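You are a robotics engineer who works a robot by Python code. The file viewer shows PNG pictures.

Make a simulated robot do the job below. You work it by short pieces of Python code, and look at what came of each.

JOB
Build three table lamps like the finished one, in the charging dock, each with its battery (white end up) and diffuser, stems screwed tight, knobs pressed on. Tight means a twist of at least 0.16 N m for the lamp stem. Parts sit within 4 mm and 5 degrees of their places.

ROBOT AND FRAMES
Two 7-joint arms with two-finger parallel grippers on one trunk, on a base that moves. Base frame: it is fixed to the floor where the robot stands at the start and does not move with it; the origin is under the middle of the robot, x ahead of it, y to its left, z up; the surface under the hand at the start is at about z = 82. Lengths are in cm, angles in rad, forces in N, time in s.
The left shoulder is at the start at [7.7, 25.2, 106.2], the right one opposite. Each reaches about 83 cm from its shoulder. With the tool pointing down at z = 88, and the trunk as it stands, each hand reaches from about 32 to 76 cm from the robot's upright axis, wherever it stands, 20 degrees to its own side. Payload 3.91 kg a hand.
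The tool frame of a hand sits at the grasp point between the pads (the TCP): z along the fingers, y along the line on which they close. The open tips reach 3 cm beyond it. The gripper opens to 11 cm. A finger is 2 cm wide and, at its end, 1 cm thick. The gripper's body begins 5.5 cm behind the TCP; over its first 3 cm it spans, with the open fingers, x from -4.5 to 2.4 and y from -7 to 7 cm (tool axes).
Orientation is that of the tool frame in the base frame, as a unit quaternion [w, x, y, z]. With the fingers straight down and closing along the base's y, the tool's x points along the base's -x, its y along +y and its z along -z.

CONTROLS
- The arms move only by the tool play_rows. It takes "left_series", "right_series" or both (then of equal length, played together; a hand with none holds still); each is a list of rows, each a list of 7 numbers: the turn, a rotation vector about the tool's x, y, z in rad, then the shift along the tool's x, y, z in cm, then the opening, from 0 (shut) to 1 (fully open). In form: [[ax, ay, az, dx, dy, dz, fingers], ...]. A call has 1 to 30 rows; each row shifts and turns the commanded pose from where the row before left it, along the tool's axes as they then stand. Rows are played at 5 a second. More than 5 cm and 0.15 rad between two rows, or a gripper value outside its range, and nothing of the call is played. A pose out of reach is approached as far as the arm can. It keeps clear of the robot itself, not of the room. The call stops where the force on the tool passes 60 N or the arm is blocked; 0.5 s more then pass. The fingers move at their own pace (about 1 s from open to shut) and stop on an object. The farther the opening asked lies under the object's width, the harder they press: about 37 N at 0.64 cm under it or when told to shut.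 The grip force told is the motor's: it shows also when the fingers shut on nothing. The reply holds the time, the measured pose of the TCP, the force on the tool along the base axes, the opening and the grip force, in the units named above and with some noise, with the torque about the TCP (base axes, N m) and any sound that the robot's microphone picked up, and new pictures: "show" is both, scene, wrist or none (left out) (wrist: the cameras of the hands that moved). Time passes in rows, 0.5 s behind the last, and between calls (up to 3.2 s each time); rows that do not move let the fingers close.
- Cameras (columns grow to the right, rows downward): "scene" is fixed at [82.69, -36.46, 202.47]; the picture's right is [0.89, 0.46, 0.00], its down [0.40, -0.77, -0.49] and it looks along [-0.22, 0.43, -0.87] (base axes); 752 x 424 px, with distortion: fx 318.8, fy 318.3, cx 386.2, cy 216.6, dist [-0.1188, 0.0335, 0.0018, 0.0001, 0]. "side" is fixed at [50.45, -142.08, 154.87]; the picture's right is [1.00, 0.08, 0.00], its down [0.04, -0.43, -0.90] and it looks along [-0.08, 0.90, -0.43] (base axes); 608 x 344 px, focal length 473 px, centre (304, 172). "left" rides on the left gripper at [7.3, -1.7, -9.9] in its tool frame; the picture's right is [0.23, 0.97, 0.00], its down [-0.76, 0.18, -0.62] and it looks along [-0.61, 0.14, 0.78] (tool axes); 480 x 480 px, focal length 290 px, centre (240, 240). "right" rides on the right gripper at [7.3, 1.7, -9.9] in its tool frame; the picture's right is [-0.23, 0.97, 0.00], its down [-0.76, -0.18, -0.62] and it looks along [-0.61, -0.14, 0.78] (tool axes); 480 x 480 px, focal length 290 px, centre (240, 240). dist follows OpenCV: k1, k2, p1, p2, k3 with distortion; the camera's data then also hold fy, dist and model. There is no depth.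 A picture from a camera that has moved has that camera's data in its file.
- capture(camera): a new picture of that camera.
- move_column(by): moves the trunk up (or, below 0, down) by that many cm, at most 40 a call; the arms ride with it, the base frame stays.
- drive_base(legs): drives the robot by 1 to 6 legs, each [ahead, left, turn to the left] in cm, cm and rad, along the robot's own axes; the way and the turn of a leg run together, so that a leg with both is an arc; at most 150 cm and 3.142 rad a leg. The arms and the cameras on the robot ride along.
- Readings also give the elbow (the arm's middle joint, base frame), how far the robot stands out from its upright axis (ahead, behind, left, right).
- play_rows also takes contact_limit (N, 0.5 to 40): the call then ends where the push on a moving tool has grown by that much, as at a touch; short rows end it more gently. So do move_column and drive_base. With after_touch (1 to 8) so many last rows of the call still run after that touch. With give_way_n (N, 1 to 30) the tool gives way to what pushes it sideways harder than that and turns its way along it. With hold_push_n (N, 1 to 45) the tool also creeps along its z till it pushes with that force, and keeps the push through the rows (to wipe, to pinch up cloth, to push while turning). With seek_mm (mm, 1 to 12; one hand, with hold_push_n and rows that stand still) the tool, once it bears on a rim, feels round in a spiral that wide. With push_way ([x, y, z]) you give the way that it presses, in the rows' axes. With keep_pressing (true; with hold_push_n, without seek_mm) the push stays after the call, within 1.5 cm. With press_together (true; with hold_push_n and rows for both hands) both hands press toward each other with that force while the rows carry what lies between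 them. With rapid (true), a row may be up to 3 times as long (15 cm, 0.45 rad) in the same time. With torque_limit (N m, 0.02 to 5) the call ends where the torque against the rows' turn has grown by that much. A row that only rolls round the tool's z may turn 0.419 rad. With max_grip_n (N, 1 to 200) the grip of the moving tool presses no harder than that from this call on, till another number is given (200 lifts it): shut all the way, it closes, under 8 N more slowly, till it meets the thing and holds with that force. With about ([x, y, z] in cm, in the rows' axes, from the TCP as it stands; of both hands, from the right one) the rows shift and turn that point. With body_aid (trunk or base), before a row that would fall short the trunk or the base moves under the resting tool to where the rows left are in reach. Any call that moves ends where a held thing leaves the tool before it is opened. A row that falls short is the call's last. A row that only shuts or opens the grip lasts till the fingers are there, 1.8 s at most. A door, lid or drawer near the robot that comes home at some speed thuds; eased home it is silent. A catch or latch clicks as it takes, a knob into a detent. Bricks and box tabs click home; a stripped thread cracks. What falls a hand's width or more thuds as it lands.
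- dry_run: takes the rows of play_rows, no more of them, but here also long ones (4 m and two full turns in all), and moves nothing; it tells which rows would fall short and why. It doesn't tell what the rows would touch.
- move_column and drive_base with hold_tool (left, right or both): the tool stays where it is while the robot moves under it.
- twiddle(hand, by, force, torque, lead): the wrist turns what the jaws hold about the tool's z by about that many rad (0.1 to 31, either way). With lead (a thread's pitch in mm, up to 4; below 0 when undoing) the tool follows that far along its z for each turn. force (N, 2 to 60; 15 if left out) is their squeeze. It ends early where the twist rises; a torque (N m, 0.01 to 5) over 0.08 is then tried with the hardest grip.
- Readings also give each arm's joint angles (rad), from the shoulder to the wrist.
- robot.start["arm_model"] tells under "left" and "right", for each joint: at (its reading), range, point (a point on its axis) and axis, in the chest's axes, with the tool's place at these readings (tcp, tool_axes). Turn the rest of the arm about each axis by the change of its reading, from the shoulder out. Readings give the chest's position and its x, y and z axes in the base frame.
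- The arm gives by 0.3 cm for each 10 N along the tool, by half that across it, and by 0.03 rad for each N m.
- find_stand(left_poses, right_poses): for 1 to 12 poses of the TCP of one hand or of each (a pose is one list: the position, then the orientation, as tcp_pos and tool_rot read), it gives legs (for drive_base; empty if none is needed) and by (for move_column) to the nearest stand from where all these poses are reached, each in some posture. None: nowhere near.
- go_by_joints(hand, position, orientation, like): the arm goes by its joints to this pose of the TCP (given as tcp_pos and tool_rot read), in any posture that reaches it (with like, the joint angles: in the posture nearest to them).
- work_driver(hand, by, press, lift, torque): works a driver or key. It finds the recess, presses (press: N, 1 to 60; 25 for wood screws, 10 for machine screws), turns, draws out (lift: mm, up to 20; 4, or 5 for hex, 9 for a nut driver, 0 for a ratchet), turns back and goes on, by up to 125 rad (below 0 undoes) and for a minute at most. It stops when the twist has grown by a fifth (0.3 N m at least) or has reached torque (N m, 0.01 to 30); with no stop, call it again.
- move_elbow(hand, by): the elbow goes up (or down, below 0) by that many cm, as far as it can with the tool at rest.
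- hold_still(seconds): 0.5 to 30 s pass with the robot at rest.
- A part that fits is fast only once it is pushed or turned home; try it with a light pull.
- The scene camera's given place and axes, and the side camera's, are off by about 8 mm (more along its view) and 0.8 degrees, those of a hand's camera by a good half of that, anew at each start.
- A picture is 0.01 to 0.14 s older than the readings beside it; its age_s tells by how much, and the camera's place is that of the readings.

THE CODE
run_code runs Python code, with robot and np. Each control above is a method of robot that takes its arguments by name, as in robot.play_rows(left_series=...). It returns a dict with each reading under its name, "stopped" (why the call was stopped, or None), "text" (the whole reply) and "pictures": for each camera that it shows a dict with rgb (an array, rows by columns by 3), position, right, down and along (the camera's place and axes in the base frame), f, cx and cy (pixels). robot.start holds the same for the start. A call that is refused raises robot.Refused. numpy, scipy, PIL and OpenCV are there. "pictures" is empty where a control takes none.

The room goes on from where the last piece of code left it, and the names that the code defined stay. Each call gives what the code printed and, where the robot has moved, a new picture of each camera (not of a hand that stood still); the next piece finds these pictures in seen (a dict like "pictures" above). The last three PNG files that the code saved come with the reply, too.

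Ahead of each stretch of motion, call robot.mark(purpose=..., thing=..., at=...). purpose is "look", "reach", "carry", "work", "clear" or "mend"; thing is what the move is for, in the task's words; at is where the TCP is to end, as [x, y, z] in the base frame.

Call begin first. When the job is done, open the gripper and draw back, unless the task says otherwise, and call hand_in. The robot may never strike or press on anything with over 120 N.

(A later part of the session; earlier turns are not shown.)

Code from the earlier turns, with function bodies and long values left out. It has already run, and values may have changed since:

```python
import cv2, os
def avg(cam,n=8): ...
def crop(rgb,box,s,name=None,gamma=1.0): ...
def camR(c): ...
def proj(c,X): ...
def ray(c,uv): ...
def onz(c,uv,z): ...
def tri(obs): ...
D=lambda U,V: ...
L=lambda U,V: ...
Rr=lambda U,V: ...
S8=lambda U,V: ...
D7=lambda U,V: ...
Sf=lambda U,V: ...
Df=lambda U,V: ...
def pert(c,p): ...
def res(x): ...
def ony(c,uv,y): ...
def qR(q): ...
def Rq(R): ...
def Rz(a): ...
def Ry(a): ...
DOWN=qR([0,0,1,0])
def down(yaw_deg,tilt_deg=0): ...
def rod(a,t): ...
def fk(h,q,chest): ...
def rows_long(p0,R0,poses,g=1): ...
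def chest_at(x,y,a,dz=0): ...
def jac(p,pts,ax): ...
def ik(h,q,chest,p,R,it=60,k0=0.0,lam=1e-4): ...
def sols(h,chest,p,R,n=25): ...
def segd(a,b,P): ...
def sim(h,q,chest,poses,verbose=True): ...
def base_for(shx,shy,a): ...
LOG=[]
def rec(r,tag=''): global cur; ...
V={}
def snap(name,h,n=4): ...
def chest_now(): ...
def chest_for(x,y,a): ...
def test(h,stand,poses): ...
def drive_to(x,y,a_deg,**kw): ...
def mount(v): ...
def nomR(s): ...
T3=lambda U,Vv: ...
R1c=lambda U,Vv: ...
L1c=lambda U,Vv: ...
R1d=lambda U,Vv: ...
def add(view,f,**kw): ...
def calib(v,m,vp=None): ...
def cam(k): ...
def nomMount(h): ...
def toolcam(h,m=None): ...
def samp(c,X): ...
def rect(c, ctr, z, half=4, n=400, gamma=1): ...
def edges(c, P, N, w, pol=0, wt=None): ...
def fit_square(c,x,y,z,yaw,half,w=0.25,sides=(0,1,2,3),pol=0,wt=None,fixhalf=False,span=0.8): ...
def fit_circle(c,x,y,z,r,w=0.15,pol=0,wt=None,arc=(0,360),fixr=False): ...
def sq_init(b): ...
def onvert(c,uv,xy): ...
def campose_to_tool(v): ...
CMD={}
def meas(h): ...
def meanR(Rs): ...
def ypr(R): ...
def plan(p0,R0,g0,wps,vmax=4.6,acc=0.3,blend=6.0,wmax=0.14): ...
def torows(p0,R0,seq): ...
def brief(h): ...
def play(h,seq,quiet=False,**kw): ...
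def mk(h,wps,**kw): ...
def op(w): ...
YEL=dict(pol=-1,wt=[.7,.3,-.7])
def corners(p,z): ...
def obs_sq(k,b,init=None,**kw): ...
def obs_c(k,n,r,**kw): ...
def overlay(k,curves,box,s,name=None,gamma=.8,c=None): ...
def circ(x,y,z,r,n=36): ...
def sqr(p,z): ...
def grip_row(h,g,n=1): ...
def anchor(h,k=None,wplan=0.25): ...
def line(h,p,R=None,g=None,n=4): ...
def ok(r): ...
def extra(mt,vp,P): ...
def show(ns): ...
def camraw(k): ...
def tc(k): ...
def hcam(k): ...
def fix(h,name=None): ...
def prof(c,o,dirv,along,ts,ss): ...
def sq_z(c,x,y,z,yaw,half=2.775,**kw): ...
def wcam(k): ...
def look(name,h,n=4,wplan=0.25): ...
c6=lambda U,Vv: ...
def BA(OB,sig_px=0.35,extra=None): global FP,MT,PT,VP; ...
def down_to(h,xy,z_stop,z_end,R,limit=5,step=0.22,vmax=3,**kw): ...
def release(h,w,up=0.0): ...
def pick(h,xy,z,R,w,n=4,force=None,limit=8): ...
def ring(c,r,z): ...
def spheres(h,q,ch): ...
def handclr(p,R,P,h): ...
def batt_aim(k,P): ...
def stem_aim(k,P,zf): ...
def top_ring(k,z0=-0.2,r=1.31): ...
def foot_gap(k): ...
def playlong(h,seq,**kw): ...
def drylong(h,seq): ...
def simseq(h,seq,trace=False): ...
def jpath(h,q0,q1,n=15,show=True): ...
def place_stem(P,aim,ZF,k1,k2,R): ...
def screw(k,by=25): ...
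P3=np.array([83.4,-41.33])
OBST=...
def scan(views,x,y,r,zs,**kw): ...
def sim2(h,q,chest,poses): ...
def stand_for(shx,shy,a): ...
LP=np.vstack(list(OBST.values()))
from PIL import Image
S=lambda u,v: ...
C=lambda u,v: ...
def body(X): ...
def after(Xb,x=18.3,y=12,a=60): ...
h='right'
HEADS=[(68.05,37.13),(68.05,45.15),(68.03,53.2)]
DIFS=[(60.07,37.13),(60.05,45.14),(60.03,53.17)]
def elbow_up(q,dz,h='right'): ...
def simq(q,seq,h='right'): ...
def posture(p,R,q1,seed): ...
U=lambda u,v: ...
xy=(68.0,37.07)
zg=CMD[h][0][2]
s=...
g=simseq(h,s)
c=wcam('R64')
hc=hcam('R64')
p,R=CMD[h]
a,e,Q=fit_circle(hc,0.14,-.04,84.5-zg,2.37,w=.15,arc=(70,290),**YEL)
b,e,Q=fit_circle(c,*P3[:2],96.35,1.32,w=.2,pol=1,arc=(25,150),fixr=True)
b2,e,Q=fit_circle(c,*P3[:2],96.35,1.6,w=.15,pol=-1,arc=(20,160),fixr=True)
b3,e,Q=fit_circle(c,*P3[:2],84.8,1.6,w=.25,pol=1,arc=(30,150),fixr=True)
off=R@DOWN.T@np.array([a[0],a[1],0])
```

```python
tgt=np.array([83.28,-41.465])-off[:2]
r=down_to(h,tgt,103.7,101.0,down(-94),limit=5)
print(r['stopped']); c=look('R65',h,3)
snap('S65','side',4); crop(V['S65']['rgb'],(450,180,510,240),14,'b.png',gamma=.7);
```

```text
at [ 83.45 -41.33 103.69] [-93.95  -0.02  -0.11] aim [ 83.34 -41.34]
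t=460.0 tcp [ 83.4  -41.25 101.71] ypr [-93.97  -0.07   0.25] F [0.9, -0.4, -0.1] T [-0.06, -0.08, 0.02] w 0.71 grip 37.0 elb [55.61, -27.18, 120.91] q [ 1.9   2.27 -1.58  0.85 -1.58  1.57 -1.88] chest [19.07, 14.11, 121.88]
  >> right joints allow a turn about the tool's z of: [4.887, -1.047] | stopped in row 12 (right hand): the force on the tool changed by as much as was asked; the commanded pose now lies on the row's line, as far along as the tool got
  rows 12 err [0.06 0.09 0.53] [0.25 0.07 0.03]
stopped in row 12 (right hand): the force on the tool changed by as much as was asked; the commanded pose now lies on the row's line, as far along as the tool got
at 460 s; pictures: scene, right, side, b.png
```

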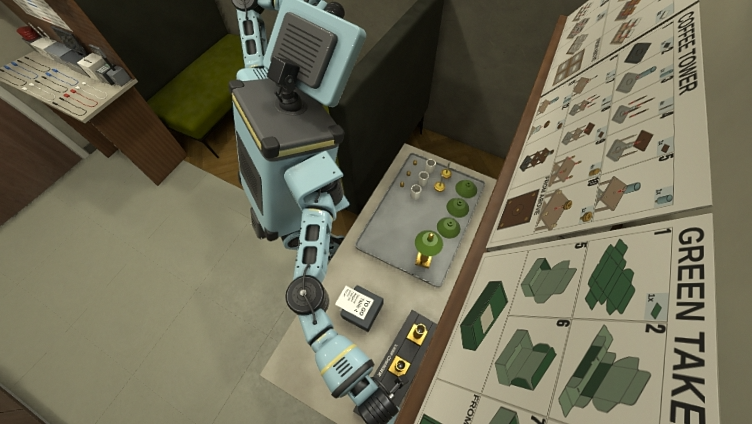

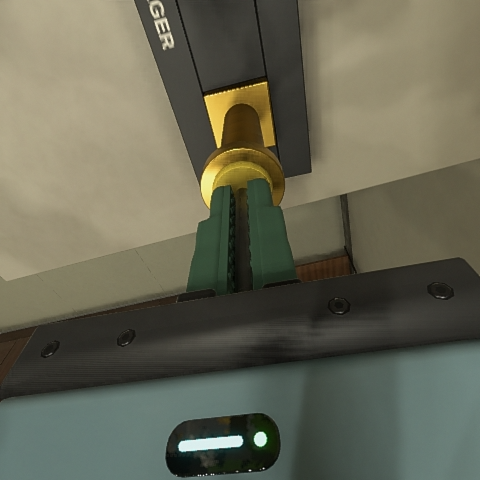

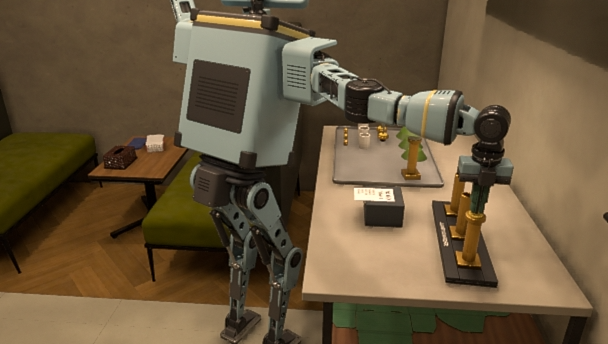

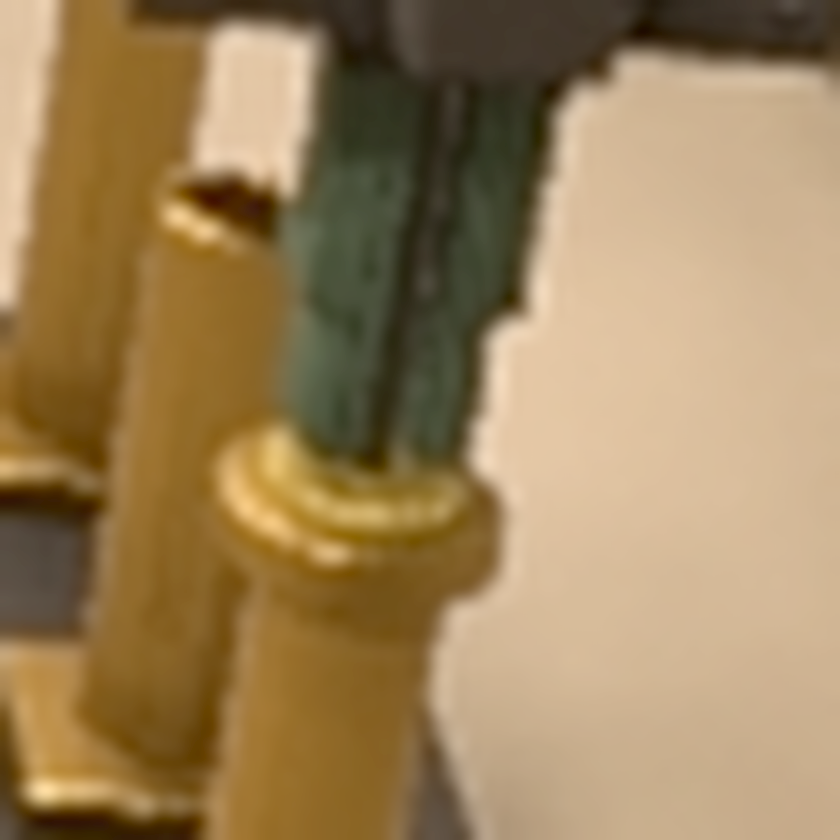

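```python
robot.mark(purpose='work',thing='lamp head',at=[float(tgt[0]),float(tgt[1]),101.6])
z0=CMD[h][0][2]; print('z0',z0)
r=play(h,grip_row(h,0.0,6),hold_push_n=20)
print(r['text'])
c=look('R66',h,3); print(CMD[h][0])
hc=hcam('R66'); a,e,Q=fit_circle(hc,0.14,-.04,84.5-zg,2.37,w=.15,arc=(70,290),**YEL); print('disc in hand',a,e)
```

```text
z0 101.68621115001395
t=461.4 tcp [ 83.35 -41.21 101.69] ypr [-93.73   0.08  -0.08] F [2.7, -1.2, 18.3] T [-0.08, -0.04, 0.0] w 0.71 grip 37.0 elb [55.61, -27.18, 120.91] q [ 1.9   2.28 -1.58  0.85 -1.58  1.56 -1.88] chest [19.02, 14.07, 121.87]
  >> right joints allow a turn about the tool's z of: [4.887, -1.047]
  rows 6 err [-0.02  0.09  0.  ] [-0.32 -0.15  0.22]
t: 461.4
left_tcp_pos: [14.26, 55.55, 123.05]
left_tool_rot: [0.001, -0.499, 0.867, -0.001]
left_wrist_force: [1.4, 0.2, 0.9]
left_mean force: [0.06, -0.11, -0.13]
left_ft_torque: [0.03, 0.01, 0.0]
left_gripper_width: 11.01
left_finger_force: 0.1
left_joint angles: [0.051, 2.426, 0.639, 2.075, 2.402, -1.368, 0.812]
left_elbow: [-14.88, 46.3, 146.3]
right_tcp_pos: [83.35, -41.21, 101.69]
right_tool_rot: [0.001, 0.73, 0.684, 0.0]
right_wrist_force: [2.7, -1.2, 18.3]
right_mean force: [2.28, -1.46, 15.48]
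right_ft_torque: [-0.08, -0.04, 0.0]
right_gripper_width: 0.71
right_finger_force: 37.0
right_joint angles: [1.901, 2.276, -1.581, 0.855, -1.585, 1.564, -1.88]
right_elbow: [55.61, -27.18, 120.91]
right joints allow a turn about the tool's z of: [4.887, -1.047]
trunk travel left (down, up): [-46.7, 4.7]
robot x, y, heading: [17.76, 12.53, 1.043]
stands out: [40.6, 28.0, 53.7, 89.3]
chest position: [19.02, 14.07, 121.87]
chest axes: [[0.4787, 0.8238, -0.3036], [-0.8649, 0.502, -0.0014], [0.1513, 0.2632, 0.9528]]
stops so far: 2, the hardest at 67 N
[ 83.31 -41.25 101.66]
disc in hand [ 0.13 -0.04  2.37] 0.007411549552499119
at 461 s; pictures: scene, side
```

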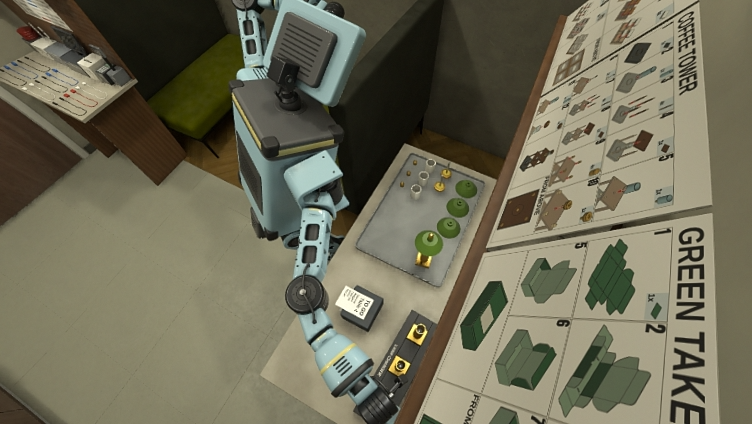

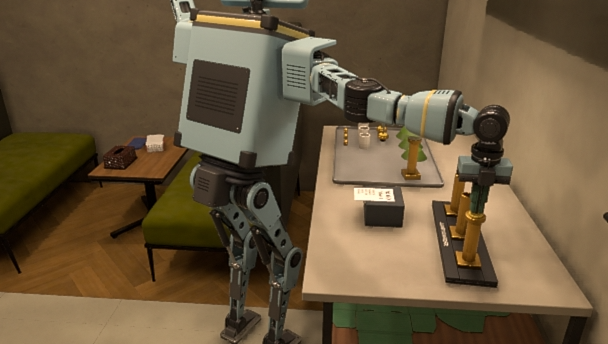

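```python
p,R=CMD[h]
s=line(h,p+[0,0,.4],n=2); s+= [s[-1]]*3
r=play(h,s,contact_limit=6); print(r.get('right_mean force'),r['stopped'])
c=look('R67',h,4); print(CMD[h][0])
hc=hcam('R67'); a,e,Q=fit_circle(hc,0.14,-.04,84.5-zg,2.37,w=.15,arc=(70,290),**YEL); print('disc in hand',a,e)
A=crop(V['R66']['rgb'],(190,60,300,200),6,gamma=.8);B=crop(V['R67']['rgb'],(190,60,300,200),6,gamma=.8); Image.fromarray(np.hstack([A,B])).save('a.png')
```

```text
t=462.3 tcp [ 83.39 -41.29 101.71] ypr [-93.89  -0.23   0.25] F [0.2, -0.8, 0.8] T [-0.04, -0.01, -0.02] w 0.71 grip 36.8 elb [55.9, -27.3, 120.97] q [ 1.9   2.27 -1.58  0.85 -1.58  1.57 -1.88] chest [19.25, 13.99, 121.76]
  >> right joints allow a turn about the tool's z of: [4.887, -1.047] | stopped in row 2 (right hand): the force on the tool changed by as much as was asked; the commanded pose now lies on the row's line, as far along as the tool got
  rows 5 err [ 0.08 -0.04 -0.35] [ 0.32  0.34 -0.13]
None stopped in row 2 (right hand): the force on the tool changed by as much as was asked; the commanded pose now lies on the row's line, as far along as the tool got
[ 83.35 -41.31 101.71]
disc in hand [ 0.13 -0.05  2.37] 0.008030904202231293
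at 462 s; pictures: scene, side, a.png
```

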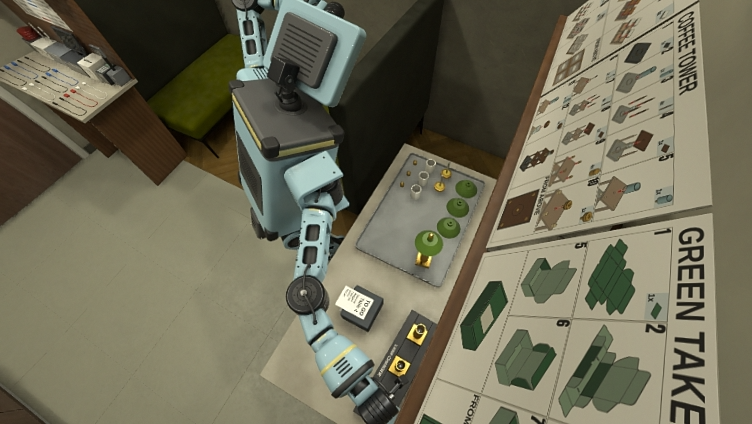

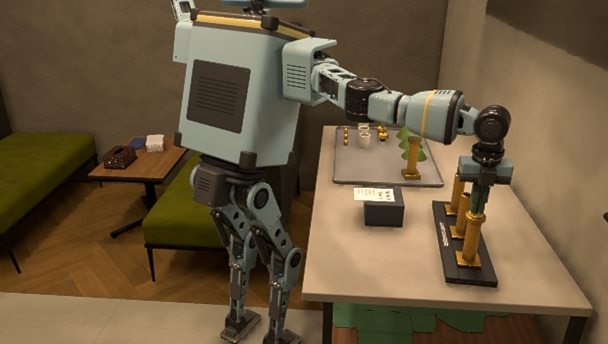

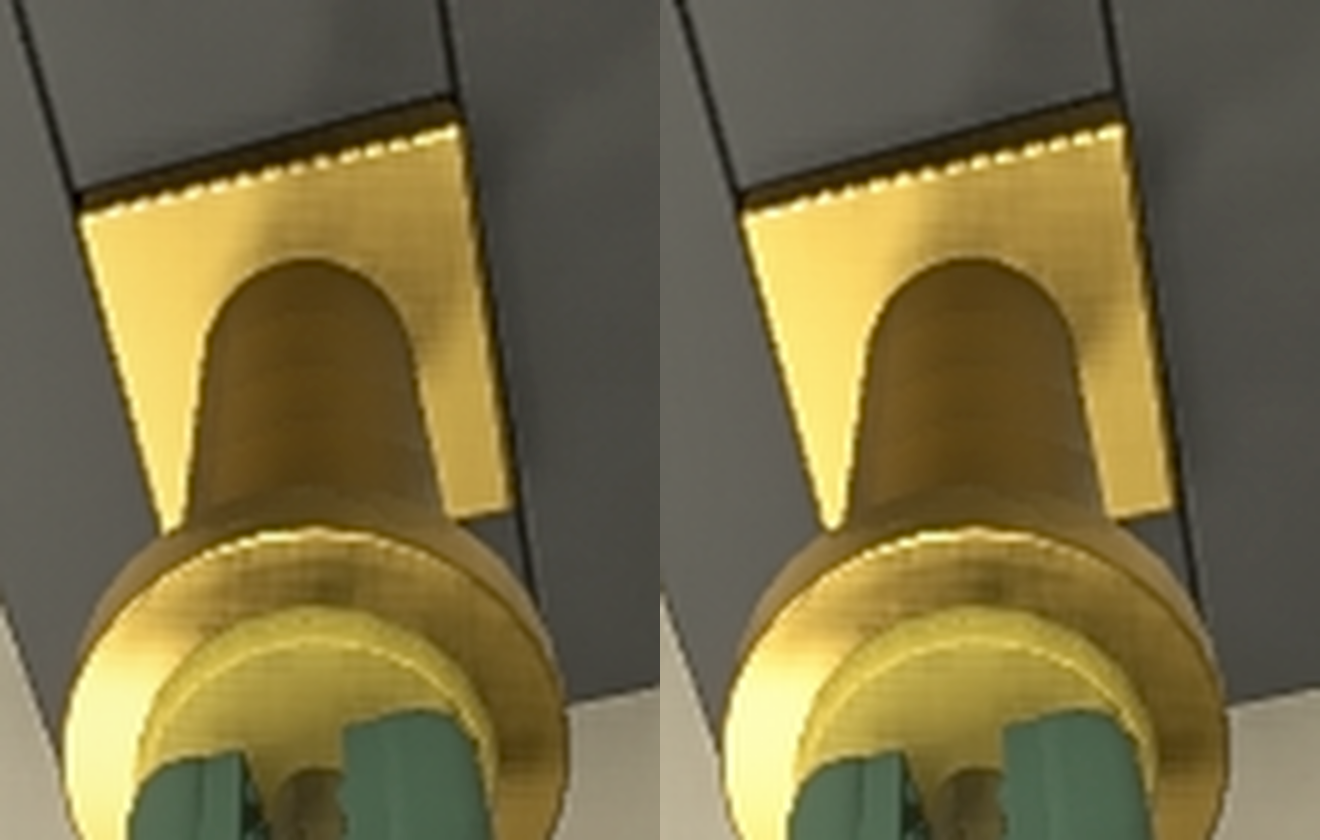

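```python
p,R=CMD[h]
s=line(h,p+[0,0,.4],n=2); s+= [s[-1]]*3
r=play(h,s,contact_limit=6); print(r.get('right_mean force'),r['stopped'])
c=look('R68',h,4); print(CMD[h][0])
hc=hcam('R68'); a,e,Q=fit_circle(hc,0.14,-.04,84.5-zg,2.37,w=.15,arc=(70,290),**YEL); print('disc in hand',a,e)
A=crop(V['R67']['rgb'],(190,60,300,200),6,gamma=.8);B=crop(V['R68']['rgb'],(190,60,300,200),6,gamma=.8); Image.fromarray(np.hstack([A,B])).save('a.png')
for k in ('R66','R67','R68'):
    print(k,fit_circle(hcam(k),0.13,-.05,84.8-101.68,1.6,w=.25,pol=1,arc=(120,240),fixr=True)[:2])
```

```text
t=463.5 tcp [ 83.2  -41.35 102.02] ypr [-93.89  -0.16   0.17] F [0.6, 0.4, -0.5] T [-0.06, -0.05, 0.0] w 0.71 grip 37.1 elb [55.8, -27.43, 121.4] q [ 1.89  2.28 -1.57  0.86 -1.57  1.57 -1.88] chest [19.28, 13.97, 121.77]
  >> right joints allow a turn about the tool's z of: [4.887, -1.047]
  rows 5 err [-0.15 -0.04 -0.09] [-0.1  -0.04  0.01]
[0.59, -0.55, -0.87] None
[ 83.29 -41.3  102.  ]
disc in hand [ 0.13 -0.05  2.38] 0.007732830679147096
R66 (array([0.13, 0.02, 1.6 ]), np.float64(0.0059938781536215124))
R67 (array([0.13, 0.07, 1.6 ]), np.float64(0.004989795135646569))
R68 (array([0.11, 0.07, 1.6 ]), np.float64(0.0070396934893777185))
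at 464 s; pictures: scene, right, side, a.png
```

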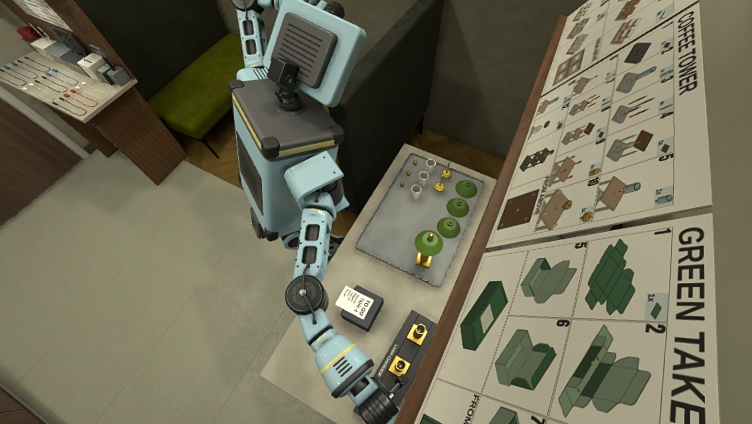

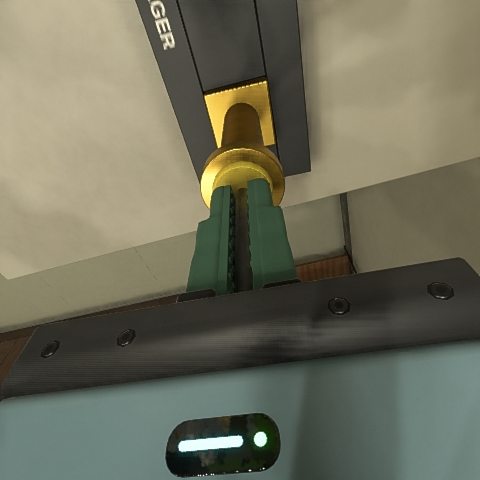

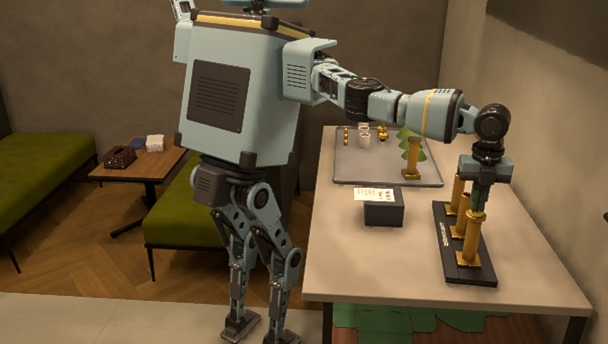

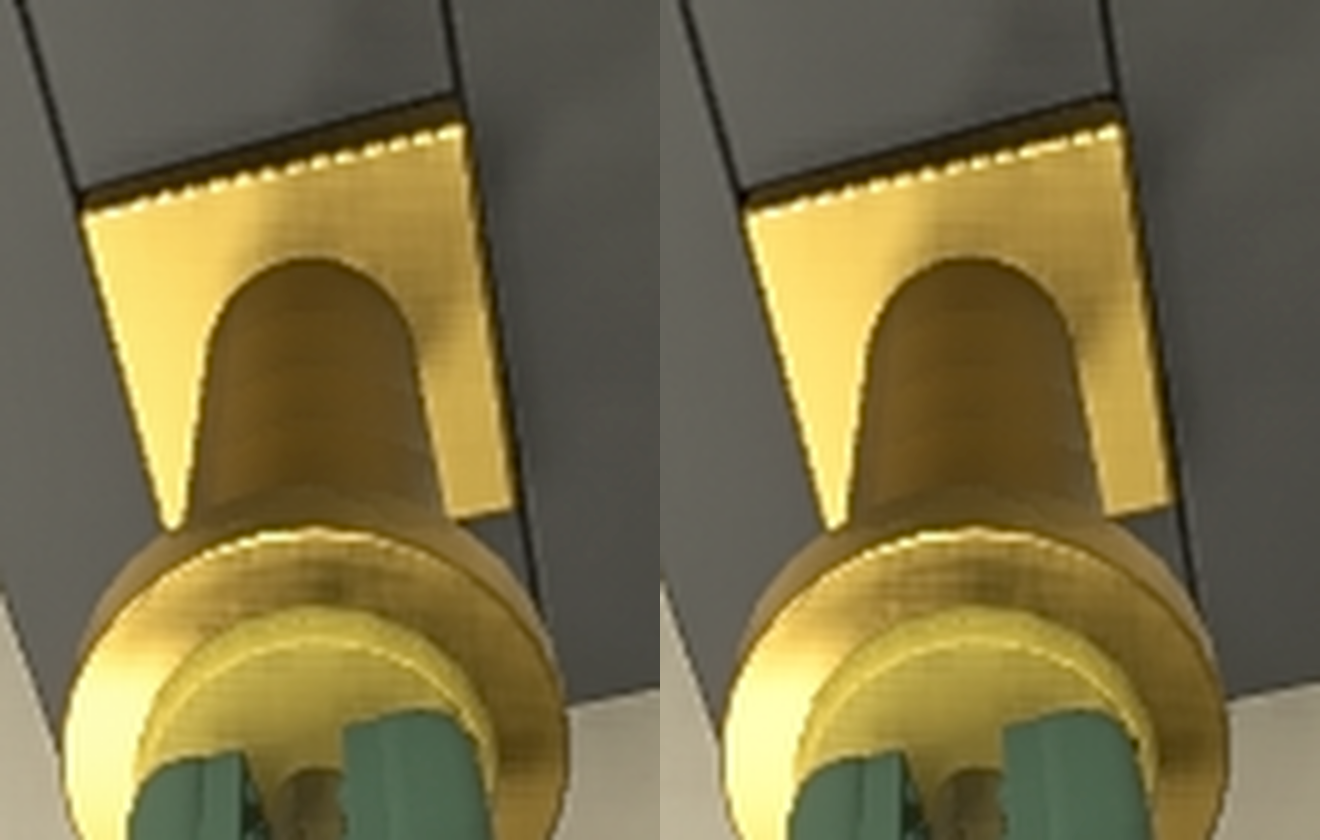

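```python
def shift(k0,k1,box):
    x0,y0,x1,y1=box
    g=lambda k:cv2.GaussianBlur(V[k]['rgb'].astype(np.float32).mean(2),(0,0),.8)
    A=g(k0)[y0:y1,x0:x1]; B=g(k1); W=np.array([[1,0,x0],[0,1,y0]],np.float32)
    cc,W=cv2.findTransformECC(A,B,W,cv2.MOTION_TRANSLATION,(3,100,1e-7),None,1)
    return np.round(W[:,2]-[x0,y0],2),round(cc,4)
boxes={'text':(150,5,185,55),'dock corner':(298,160,322,185),'base near R':(256,81,270,100),'stem foot':(218,97,262,116),'base far R':(264,136,276,152),'table edge/leg':(335,185,365,215),'disc':(205,140,280,165),'pocket L':(188,55,208,92),'tableR':(440,140,478,180)}
for n,b in boxes.items():
    try: print(n,shift('R66','R67',b),shift('R67','R68',b))
    except Exception as e: print(n,'err')
hc=hcam('R67')
for n,b,z in [('text',boxes['text'],83.8),('dock corner',boxes['dock corner'],83.8),('stem foot',boxes['stem foot'],84.8),('base far R',boxes['base far R'],84.8),('base near R',boxes['base near R'],84.8)]:
    uv=np.array([(b[0]+b[2])/2,(b[1]+b[3])/2]); X=onz(hc,uv,z-101.7); print(n,'expected for 0.3 rise',(proj(hc,X-[0,0,.3])[0]-uv).round(2))
print([(l['t'],l['right_mean force'],l['right_gripper_width']) for t,l in LOG if 'right_mean force' in l][-25:])
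```

```text
text (array([ 0.75, -0.01]), 0.9979) (array([0.88, 0.7 ]), 0.9975)
dock corner (array([0.65, 0.08]), 0.9993) (array([-0.68, -0.77]), 0.999)
base near R (array([ 0.46, -0.14]), 0.9875) (array([-0.39,  0.17]), 0.9917)
stem foot (array([ 0.61, -0.13]), 0.9992) (array([-0.01, -0.17]), 0.9994)
base far R (array([0.46, 0.01]), 0.9968) (array([-0.38, -0.6 ]), 0.996)
table edge/leg (array([1.76, 0.19]), 0.9982) (array([-0.72, -0.95]), 0.999)
disc (array([ 0.27, -0.1 ]), 0.9897) (array([ 0.11, -0.12]), 0.9906)
pocket L (array([ 0.58, -0.17]), 0.9939) (array([ 0.36, -0.37]), 0.9944)
tableR (array([1.34, 0.55]), 0.9992) (array([-1.62, -0.88]), 0.9995)
text expected for 0.3 rise [ 0.71 -0.21]
dock corner expected for 0.3 rise [-0.55 -1.25]
stem foot expected for 0.3 rise [-0.02 -0.89]
base far R expected for 0.3 rise [-0.27 -1.14]
base near R expected for 0.3 rise [-0.24 -0.77]
[(53.7, [0.61, -0.73, 3.06], 2.32), (63.1, [0.17, -0.03, -0.87], 3.84), (68.2, [-0.15, 0.09, 0.22], 3.84), (72.3, [-0.03, -0.08, -0.03], 1.71), (81.4, [-0.22, -0.41, 0.25], 3.4), (89.7, [-0.03, 0.18, 0.1], 1.72), (98.7, [0.11, 0.16, -0.3], 3.41), (107.0, [0.03, 0.28, -0.17], 3.21), (136.6, [0.22, 0.07, -0.14], 4.87), (185.2, [-0.12, 0.01, -0.22], 4.87), (198.3, [0.3, 0.31, -0.15], 4.86), (199.7, [-0.09, -0.1, -0.02], 3.05), (205.0, [0.38, 0.28, 0.16], 4.9), (220.3, [0.09, 0.16, 0.05], 3.13), (299.6, [0.22, 0.2, -0.15], 4.81), (311.8, [-0.17, 0.14, 0.18], 2.35), (320.7, [-0.02, 0.19, -1.12], 3.74), (328.5, [0.39, -0.08, -0.02], 1.75), (337.1, [0.21, -0.04, 0.27], 3.42), (346.8, [0.01, -0.02, -0.36], 3.11), (416.8, [0.0, -0.2, -0.25], 4.87), (436.5, [-0.19, -0.23, 0.14], 4.73), (450.7, [-0.29, 0.0, 0.1], 0.71), (461.4, [2.28, -1.46, 15.48], 0.71), (463.5, [0.59, -0.55, -0.87], 0.71)]
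at 464 s; pictures: none, as the robot has not moved
```

```python
r=play(h,grip_row(h,0.0,10),hold_push_n=35); print(r.get('right_mean force'))
c=look('R69',h,4); print(CMD[h][0])
hc=hcam('R69'); a,e,Q=fit_circle(hc,0.14,-.04,84.5-zg,2.37,w=.15,arc=(70,290),**YEL); print('disc in hand',a,e)
for n in ('text','dock corner','base near R','stem foot','pocket L','tableR','disc'): print(n,shift('R66','R69',boxes[n]))
r=rec(robot.hold_still(seconds=0.5)); print(r.get('right_mean force'),r['right_wrist_force'],r['right_tcp_pos'])
```

```text
t=465.7 tcp [ 83.2  -41.17 101.34] ypr [-93.89   0.09   0.24] F [1.8, -2.2, 32.7] T [0.01, 0.03, -0.04] w 0.72 grip 37.0 elb [55.99, -27.0, 120.4] q [ 1.91  2.27 -1.6   0.84 -1.57  1.55 -1.89] chest [18.86, 14.22, 121.73]
  >> right joints allow a turn about the tool's z of: [4.887, -1.047]
  rows 10 err [-0.09  0.13 -0.66] [ 0.02 -0.23 -0.01]
[2.35, -1.79, 23.51]
[ 83.24 -41.17 101.3 ]
disc in hand [0.   0.01 2.39] 0.00905139215621209
text (array([-0.62,  2.33]), 0.9963)
dock corner (array([1.12, 3.02]), 0.9976)
base near R (array([0.51, 2.65]), 0.9783)
stem foot (array([0.28, 2.69]), 0.9981)
pocket L (array([-0.1 ,  2.96]), 0.9971)
tableR (array([-2.45,  4.48]), 0.9104)
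disc (array([0.31, 4.33]), 0.9615)
[2.79, -2.2, 33.03] [2.3, -2.2, 31.8] [83.2, -41.17, 101.34]
at 466 s; pictures: scene, right, side
```

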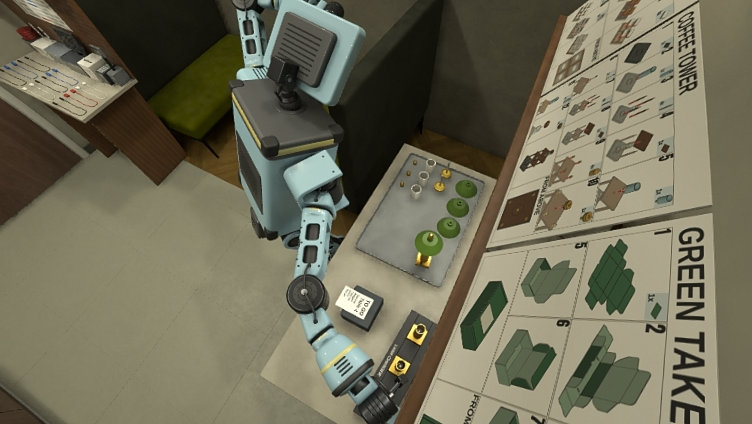

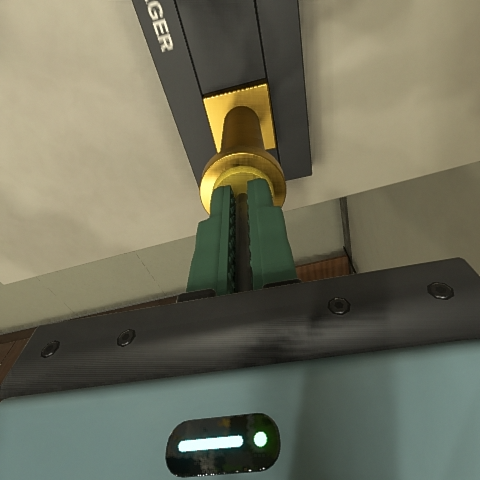

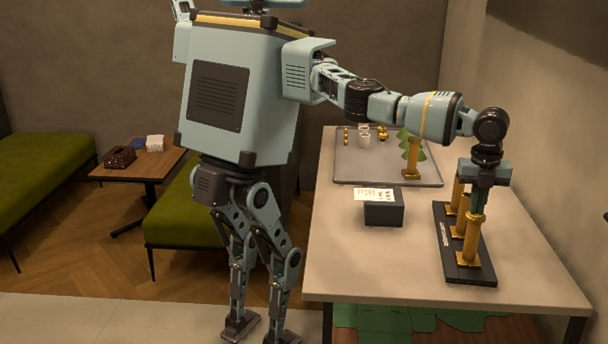

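```python
p,R=CMD[h]; CMD[h]=(p-[0,0,1.0],R)
s=line(h,p+[0,0,.4],n=4); s+= [s[-1]]*3
r=play(h,s); print(r.get('right_mean force'),r['stopped'])
c=look('R70',h,4); print(CMD[h][0])
hc=hcam('R70'); a,e,Q=fit_circle(hc,0.14,-.04,84.5-zg+.4,2.37,w=.15,arc=(70,290),**YEL); print('disc in hand',a,e)
for n in ('text','dock corner','base near R','base far R','stem foot','pocket L','tableR','disc'): print(n,shift('R69','R70',boxes[n]),shift('R67','R70',boxes[n]))
```

```text
t=467.7 tcp [ 83.24 -41.2  101.36] ypr [-93.89  -0.23   0.41] F [0.7, 0.2, -0.3] T [-0.02, -0.05, -0.01] w 0.7 grip 36.6 elb [55.66, -27.23, 120.77] q [ 1.9   2.27 -1.6   0.85 -1.56  1.55 -1.88] chest [19.15, 14.06, 121.92]
  >> right joints allow a turn about the tool's z of: [4.887, -1.047]
  rows 7 err [ 0.   -0.03 -0.34] [0.2  0.31 0.01]
[0.23, 0.23, 0.45] None
[ 83.35 -41.18 101.26]
disc in hand [ 0.24 -0.06  2.39] 0.009864438582150914
text (array([0.75, 0.01]), 0.9984) (array([-0.58,  2.37]), 0.9963)
dock corner (array([0.55, 0.2 ]), 0.9988) (array([1.07, 3.15]), 0.9991)
base near R (array([ 0.29, -0.06]), 0.9896) (array([0.33, 2.69]), 0.9678)
base far R (array([0.42, 0.01]), 0.9972) (array([0.75, 3.25]), 0.9944)
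stem foot (array([ 0.66, -0.07]), 0.9989) (array([0.34, 2.74]), 0.9975)
pocket L (array([0.65, 0.14]), 0.9945) (array([-0.15,  2.76]), 0.9963)
tableR (array([1.77, 0.4 ]), 0.999) (array([-0.04,  3.54]), 0.9937)
disc (array([ 0.39, -0.06]), 0.9948) (array([0.37, 4.32]), 0.9678)
at 468 s; pictures: scene, side
```

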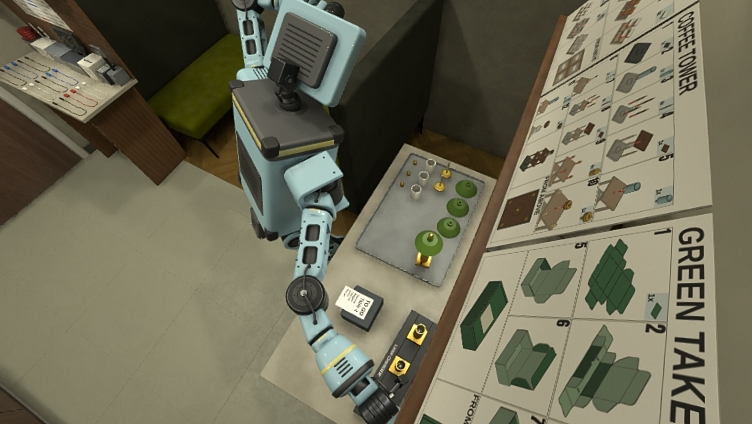

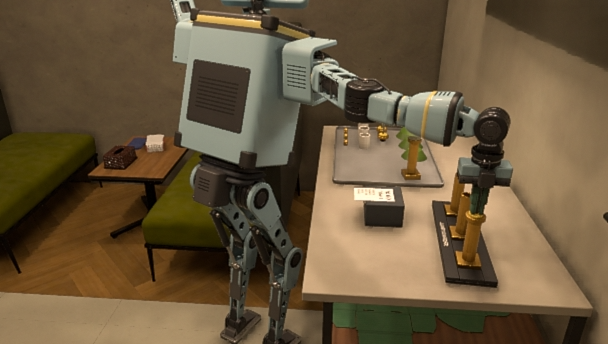

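```python
p,R=CMD[h]
s=line(h,p+[0,0,.45],n=2); s+= [s[-1]]*3
r=play(h,s,contact_limit=6); print(r.get('right_mean force'),r['stopped'])
c=look('R71',h,4); print(CMD[h][0])
for n in ('text','dock corner','base near R','base far R','stem foot','pocket L','tableR','disc'): print(n,shift('R70','R71',boxes[n]))
A=crop(V['R70']['rgb'],(190,60,300,200),6,gamma=.8);B=crop(V['R71']['rgb'],(190,60,300,200),6,gamma=.8); Image.fromarray(np.hstack([A,B])).save('a.png')
```

```text
t=468.9 tcp [ 83.24 -41.28 101.53] ypr [-93.89  -0.15   0.33] F [1.0, 0.5, -0.8] T [-0.03, -0.05, -0.03] w 0.7 grip 37.0 elb [55.65, -27.25, 120.89] q [ 1.89  2.28 -1.59  0.86 -1.56  1.56 -1.87] chest [19.18, 14.05, 121.92]
  >> right joints allow a turn about the tool's z of: [4.887, -1.047]
  rows 5 err [-0.11 -0.1  -0.18] [-0.05 -0.   -0.01]
[0.75, -0.47, -0.96] None
[ 83.24 -41.27 101.48]
text (array([ 1.11, -0.32]), 0.9976)
dock corner (array([-0.59, -1.61]), 0.9987)
base near R (array([-0.25, -0.9 ]), 0.9969)
base far R (array([-0.3 , -1.45]), 0.9948)
stem foot (array([-0.03, -0.89]), 0.9988)
pocket L (array([ 0.05, -2.89]), 0.9984)
tableR (array([-2.76, -1.19]), 0.9987)
disc (array([ 0.19, -0.32]), 0.9827)
at 469 s; pictures: scene, right, side, a.png
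```

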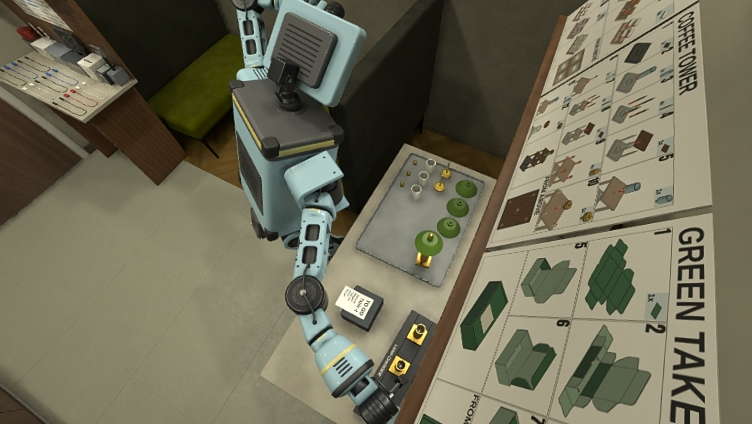

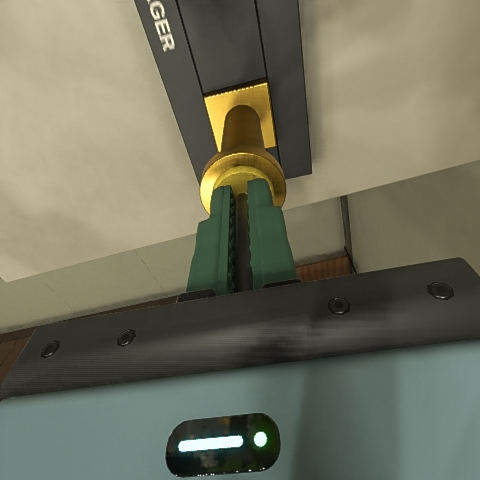

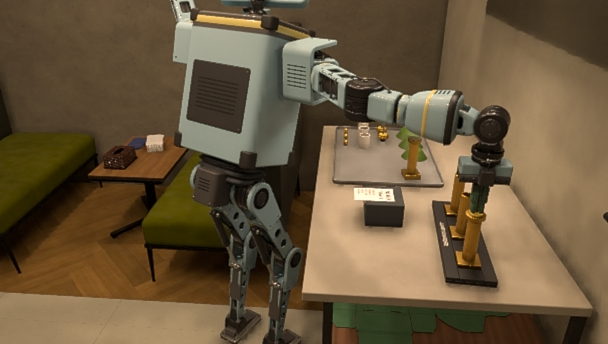

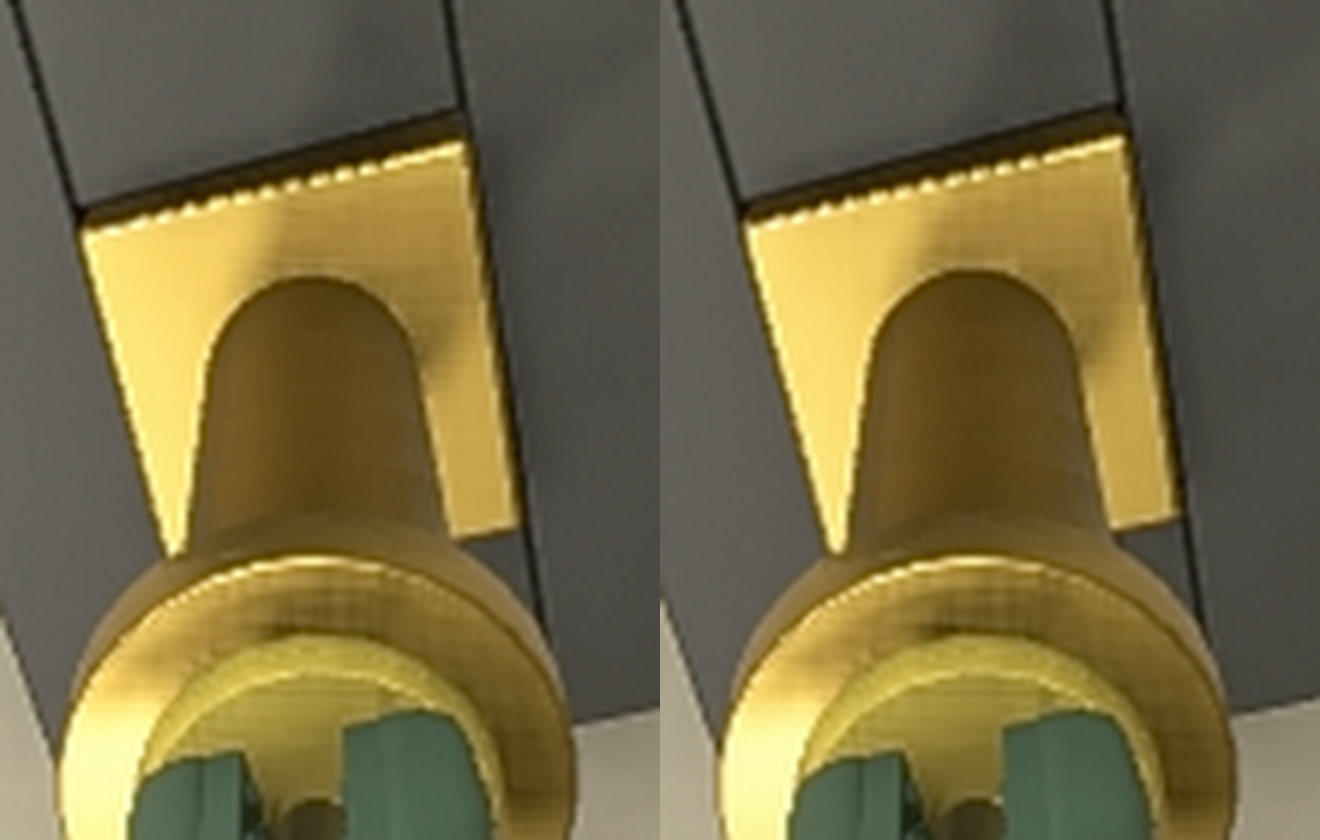

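```python
p,R=CMD[h]
robot.mark(purpose='carry',thing='lamp head',at=[float(p[0]),float(p[1]),101.2])
r=play(h,line(h,p-[0,0,.4],n=2),contact_limit=4)
robot.mark(purpose='clear',thing='lamp head',at=[float(p[0]),float(p[1]),110.0])
r=play(h,release(h,2.4),quiet=True); fix(h); brief(h)
def lampobst(P,top,shade=False):
    O=[ring(P,1.6,z) for z in (88,92,96)]+[ring(P,2.4,97.3),ring(P,.35,101),ring(P,.35,105.3)]
    if top>=1: O+=[ring(P,2.1,102.7)]
    if top>=2: O+=[ring(P,5,100.2),ring(P,2.6,103.4),ring(P,1.05,104.4)]
    if top>=3: O+=[ring(P,.9,107)]
    return np.vstack(O)
def setobst(name,P,top):
    global LP
    OBST[name]=lampobst(P,top); LP=np.vstack(list(OBST.values()))
OBST['tray']=np.vstack([ring(p_,.35,92.55) for p_ in HEADS[1:]]+[ring(p_,2.1,87.7) for p_ in DIFS])
P3=np.array([83.35,-41.38]); setobst('L3',P3,0)
p,R=CMD[h]
s=mk(h,[([p[0],p[1],111.5],R,None),([86,-15,110],None,None),([87,18,109],None,None),([68,34,104],None,op(5.8)),([*DIFS[0],98],down(0),None)],blend=[3,10,12,8])
print(len(s)); simseq(h,s,True)
```

```text
t=469.6 tcp [ 83.17 -41.24 101.28] ypr [-93.89  -0.23   0.41] F [-0.4, 0.5, -0.9] T [0.03, -0.03, 0.01] w 0.7 grip 36.8 elb [55.95, -27.27, 120.91] q [ 1.89  2.27 -1.6   0.85 -1.56  1.55 -1.88] chest [19.17, 14.05, 121.92]
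  >> right joints allow a turn about the tool's z of: [4.887, -1.047]
  rows 2 err [-0.07  0.03  0.2 ] [0.08 0.07 0.  ]
t=470.2 tcp [ 83.17 -41.24 101.28] ypr [-93.89  -0.23   0.41] F [0.9, 0.5, 0.5] T [0.01, 0.01, 0.01] w 2.42 grip 0.1 elb [55.95, -27.27, 120.91] q [ 1.89  2.27 -1.6   0.85 -1.56  1.55 -1.88] chest [19.15, 14.06, 121.92]
  >> right joints allow a turn about the tool's z of: [4.887, -1.047]
26
[ 83.25 -41.27 102.56] [ 1.87  2.28 -1.57  0.86 -1.55  1.57 -1.88] [ 56. -27. 122.]
[ 83.25 -41.27 105.2 ] [ 1.81  2.27 -1.5   0.85 -1.54  1.62 -1.88] [ 56. -27. 123.]
[ 83.25 -41.22 109.17] [ 1.72  2.27 -1.4   0.82 -1.52  1.68 -1.89] [ 56. -27. 125.]
[ 83.59 -38.   111.31] [ 1.68  2.31 -1.35  0.98 -1.5   1.71 -1.81] [ 55. -27. 126.]
[ 84.05 -33.62 111.06] [ 1.7   2.34 -1.35  1.17 -1.49  1.71 -1.73] [ 54. -28. 126.]
[ 84.51 -29.24 110.81] [ 1.71  2.34 -1.34  1.32 -1.48  1.71 -1.66] [ 54. -28. 126.]
[ 84.97 -24.86 110.56] [ 1.71  2.32 -1.34  1.44 -1.47  1.7  -1.6 ] [ 55. -28. 125.]
[ 85.39 -20.47 110.33] [ 1.71  2.29 -1.33  1.54 -1.46  1.69 -1.55] [ 56. -27. 125.]
[ 85.74 -16.08 110.11] [ 1.71  2.24 -1.31  1.62 -1.45  1.69 -1.5 ] [ 57. -27. 125.]
[ 86.02 -11.68 109.93] [ 1.7   2.18 -1.3   1.68 -1.45  1.69 -1.45] [ 59. -26. 125.]
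[ 86.22  -7.28 109.77] [ 1.69  2.11 -1.28  1.73 -1.45  1.69 -1.41] [ 61. -24. 125.]
[ 86.37  -2.87 109.63] [ 1.68  2.02 -1.25  1.76 -1.46  1.69 -1.38] [ 63. -23. 125.]
[ 86.5    1.54 109.5 ] [ 1.67  1.93 -1.23  1.77 -1.47  1.7  -1.35] [ 65. -21. 124.]
[ 86.63   5.94 109.37] [ 1.66  1.82 -1.2   1.76 -1.48  1.72 -1.33] [ 68. -18. 124.]
[ 86.44  10.34 109.16] [ 1.66  1.71 -1.18  1.75 -1.51  1.74 -1.32] [ 70. -15. 123.]
[ 85.51  14.63 108.78] [ 1.66  1.61 -1.17  1.75 -1.53  1.75 -1.3 ] [ 72. -12. 122.]
[ 83.79  18.65 108.23] [ 1.66  1.52 -1.16  1.77 -1.54  1.75 -1.27] [ 73. -10. 122.]
[ 81.34  22.24 107.53] [ 1.66  1.44 -1.17  1.81 -1.55  1.75 -1.23] [ 74.  -7. 121.]
[ 78.3   25.32 106.71] [ 1.65  1.37 -1.18  1.87 -1.56  1.75 -1.18] [ 74.  -5. 120.]
[ 74.99  28.11 105.84] [ 1.65  1.29 -1.19  1.92 -1.58  1.74 -1.13] [ 75.  -2. 120.]
[ 71.66  30.82 104.85] [ 1.64  1.2  -1.2   1.96 -1.6   1.73 -1.09] [ 75.   1. 119.]
[ 68.24  33.18 103.37] [ 1.63  1.11 -1.23  1.99 -1.63  1.72 -1.06] [ 75.   3. 118.]
[ 64.94  35.04 101.5 ] [ 1.6   1.03 -1.26  2.01 -1.67  1.7  -1.03] [ 75.   6. 117.]
[62.49 36.17 99.82] [ 1.58  0.97 -1.28  2.02 -1.7   1.68 -1.02] [ 75.   8. 116.]
[60.88 36.81 98.61] [ 1.56  0.93 -1.3   2.03 -1.73  1.67 -1.01] [ 74.   9. 115.]
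[60.07 37.13 98.  ] [ 1.56  0.91 -1.31  2.03 -1.75  1.66 -1.  ] [ 74.  10. 115.]
  sim: rows 26 q [ 1.56  0.91 -1.31  2.03 -1.75  1.66 -1.  ] elb [ 74.    9.7 114.8] arm gap 0.8 hand gap {'lamp': 8.2, 'dock': 11.6, 'tray': 12.1, 'L3': 2.8} err 0.001 | every row is in reach
at 470 s; pictures: scene, right, side
```

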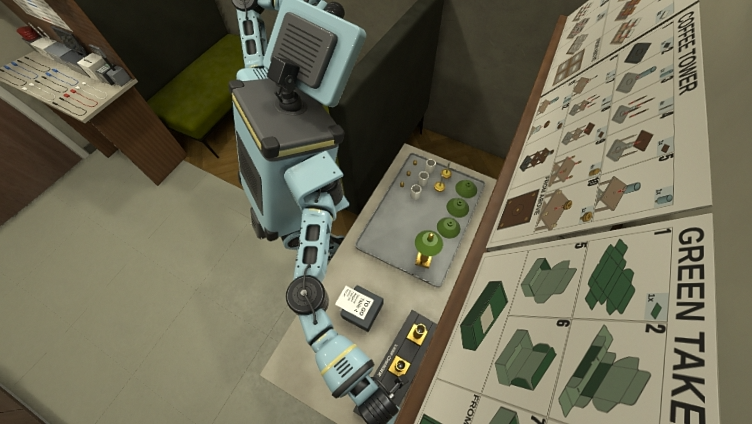

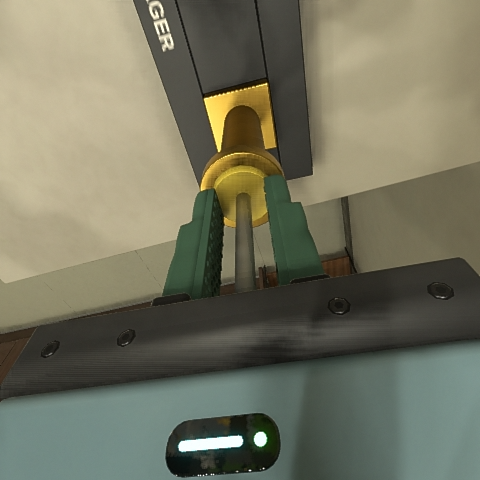

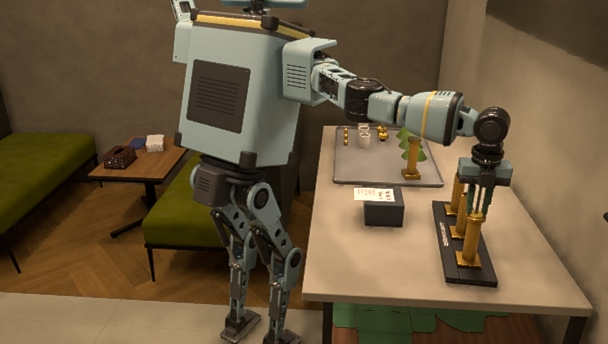

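```python
ch=chest_now()
def jeval(qa,qb,n=25,show=False):
    ch=chest_now(); pa=fk(h,qa,ch)[0]; pb=fk(h,qb,ch)[0]; d=(pb-pa)/np.linalg.norm(pb-pa); dev=0; low=999; cl=99; hcl=99; tip=99; xm=0
    for t in np.linspace(0,1,n):
        q=qa+(qb-qa)*t; Sx,p,R=spheres(h,q,ch); v=p-pa; dev=max(dev,np.linalg.norm(v-d*(v@d))); low=min(low,p[2]); xm=max(xm,(Sx[:,0]+Sx[:,3]).max())
        a=(np.linalg.norm(Sx[:,None,:3]-LP[None],axis=2)-Sx[:,3:]).min(); b=handclr(p,R,LP,h); 
        Q=(LP-p)@R; f=np.linalg.norm(np.maximum(0,np.maximum(np.array([-1,-4.5,-5.5])-Q,Q-np.array([1,4.5,3.3]))),axis=1).min()
        cl=min(cl,a); hcl=min(hcl,b); tip=min(tip,f)
        if show: print(p.round(1),ypr(R).round(0),fk(h,q,ch)[2][3].round(0),'%.1f %.1f %.1f'%(a,b,f))
    print('dev %.1f low %.1f arm %.1f hand %.1f fingers %.1f xmax %.0f'%(dev,low,cl,hcl,tip,xm)); return dev,min(cl,hcl,tip)
qn=np.array(cur['right_joint angles']); qa,_=ik(h,qn,ch,np.array([83.25,-41.27,110.5]),down(-94))
SEED=np.array([2.31,0.92,-2.23,1.86,-1.4,1.2,-1.26])
qb,e=posture(np.array([*DIFS[0],97.]),down(0),2.3,SEED); print(qa,qb)
jeval(qa,qb,13,True)
qa2,_=ik(h,np.array([1.71,2.29,-1.33,1.54,-1.46,1.69,-1.55]),ch,np.array([86,-10,110.]),down(-70)); jeval(qa2,qb,11,True)
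```

```text
[ 1.69  2.27 -1.37  0.81 -1.52  1.69 -1.9 ] [ 2.29  0.79 -2.26  2.03 -1.47  1.1  -0.98]
[ 83.2 -41.3 110.5] [-94.  -0.   0.] [ 56. -27. 126.] 13.0 10.7 1.9
[ 89.  -33.4 106.7] [-86.  -1.   0.] [ 60. -25. 124.] 12.3 8.5 6.5
[ 93.3 -24.3 103.6] [-78.  -2.   1.] [ 63. -23. 123.] 16.9 12.9 5.5
[ 95.9 -14.6 101.2] [-70.  -2.   1.] [ 66. -20. 122.] 15.2 10.8 4.9
[96.7 -4.6 99.6] [-61.  -2.   2.] [ 69. -17. 121.] 17.1 11.4 10.4
[95.6  5.1 98.6] [-53.  -1.   3.] [ 71. -13. 121.] 15.1 11.6 12.7
[92.9 14.2 98.1] [-44.  -1.   4.] [ 73. -10. 121.] 10.9 7.2 8.5
[88.8 22.  98. ] [-36.  -1.   4.] [ 74.  -6. 122.] 8.7 6.1 7.7
[83.5 28.5 98. ] [-28.  -1.   5.] [ 75.  -2. 123.] 8.3 7.8 9.6
[77.6 33.2 98. ] [-20.  -1.   5.] [ 75.   2. 124.] 9.7 10.3 12.3
[71.4 36.2 97.9] [-13.  -1.   4.] [ 75.   6. 126.] 11.9 11.7 5.5
[65.4 37.5 97.6] [-6. -1.  2.] [ 74.   9. 128.] 13.6 10.8 3.6
[60.1 37.1 97. ] [-0.  0.  0.] [ 73.  13. 130.] 15.6 11.2 6.0
dev 25.5 low 97.0 arm 8.3 hand 6.1 fingers 1.9 xmax 102
[ 86. -10. 110.] [-70.  -0.   0.] [ 59. -25. 125.] 21.9 17.8 10.8
[ 86.5  -2.7 106.5] [-63.  -2.   2.] [ 63. -23. 123.] 17.1 12.2 11.7
[ 85.9   4.6 103.9] [-55.  -3.   4.] [ 66. -20. 122.] 11.6 8.5 5.0
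[ 84.2  11.6 102. ] [-48.  -5.   5.] [ 69. -16. 121.] 7.6 3.1 0.0
[ 81.6  18.1 100.7] [-40.  -6.   6.] [ 72. -12. 121.] 6.5 1.6 0.0
[78.2 23.8 99.8] [-33.  -7.   6.] [ 73.  -8. 121.] 7.1 3.5 3.7
[74.4 28.5 99.2] [-26.  -7.   5.] [ 75.  -4. 122.] 7.6 6.7 8.2
[70.4 32.2 98.7] [-19.  -6.   4.] [ 75.   1. 124.] 9.1 10.0 8.8
[66.5 34.8 98.2] [-12.  -5.   3.] [ 75.   5. 125.] 11.5 11.9 6.1
[63.  36.4 97.6] [-6. -3.  2.] [ 74.   9. 127.] 13.3 10.9 5.7
[60.1 37.1 97. ] [-0.  0.  0.] [ 73.  13. 130.] 15.6 11.2 6.0
dev 10.1 low 97.0 arm 6.5 hand 1.6 fingers 0.0 xmax 93
at 470 s; pictures: none, as the robot has not moved
```

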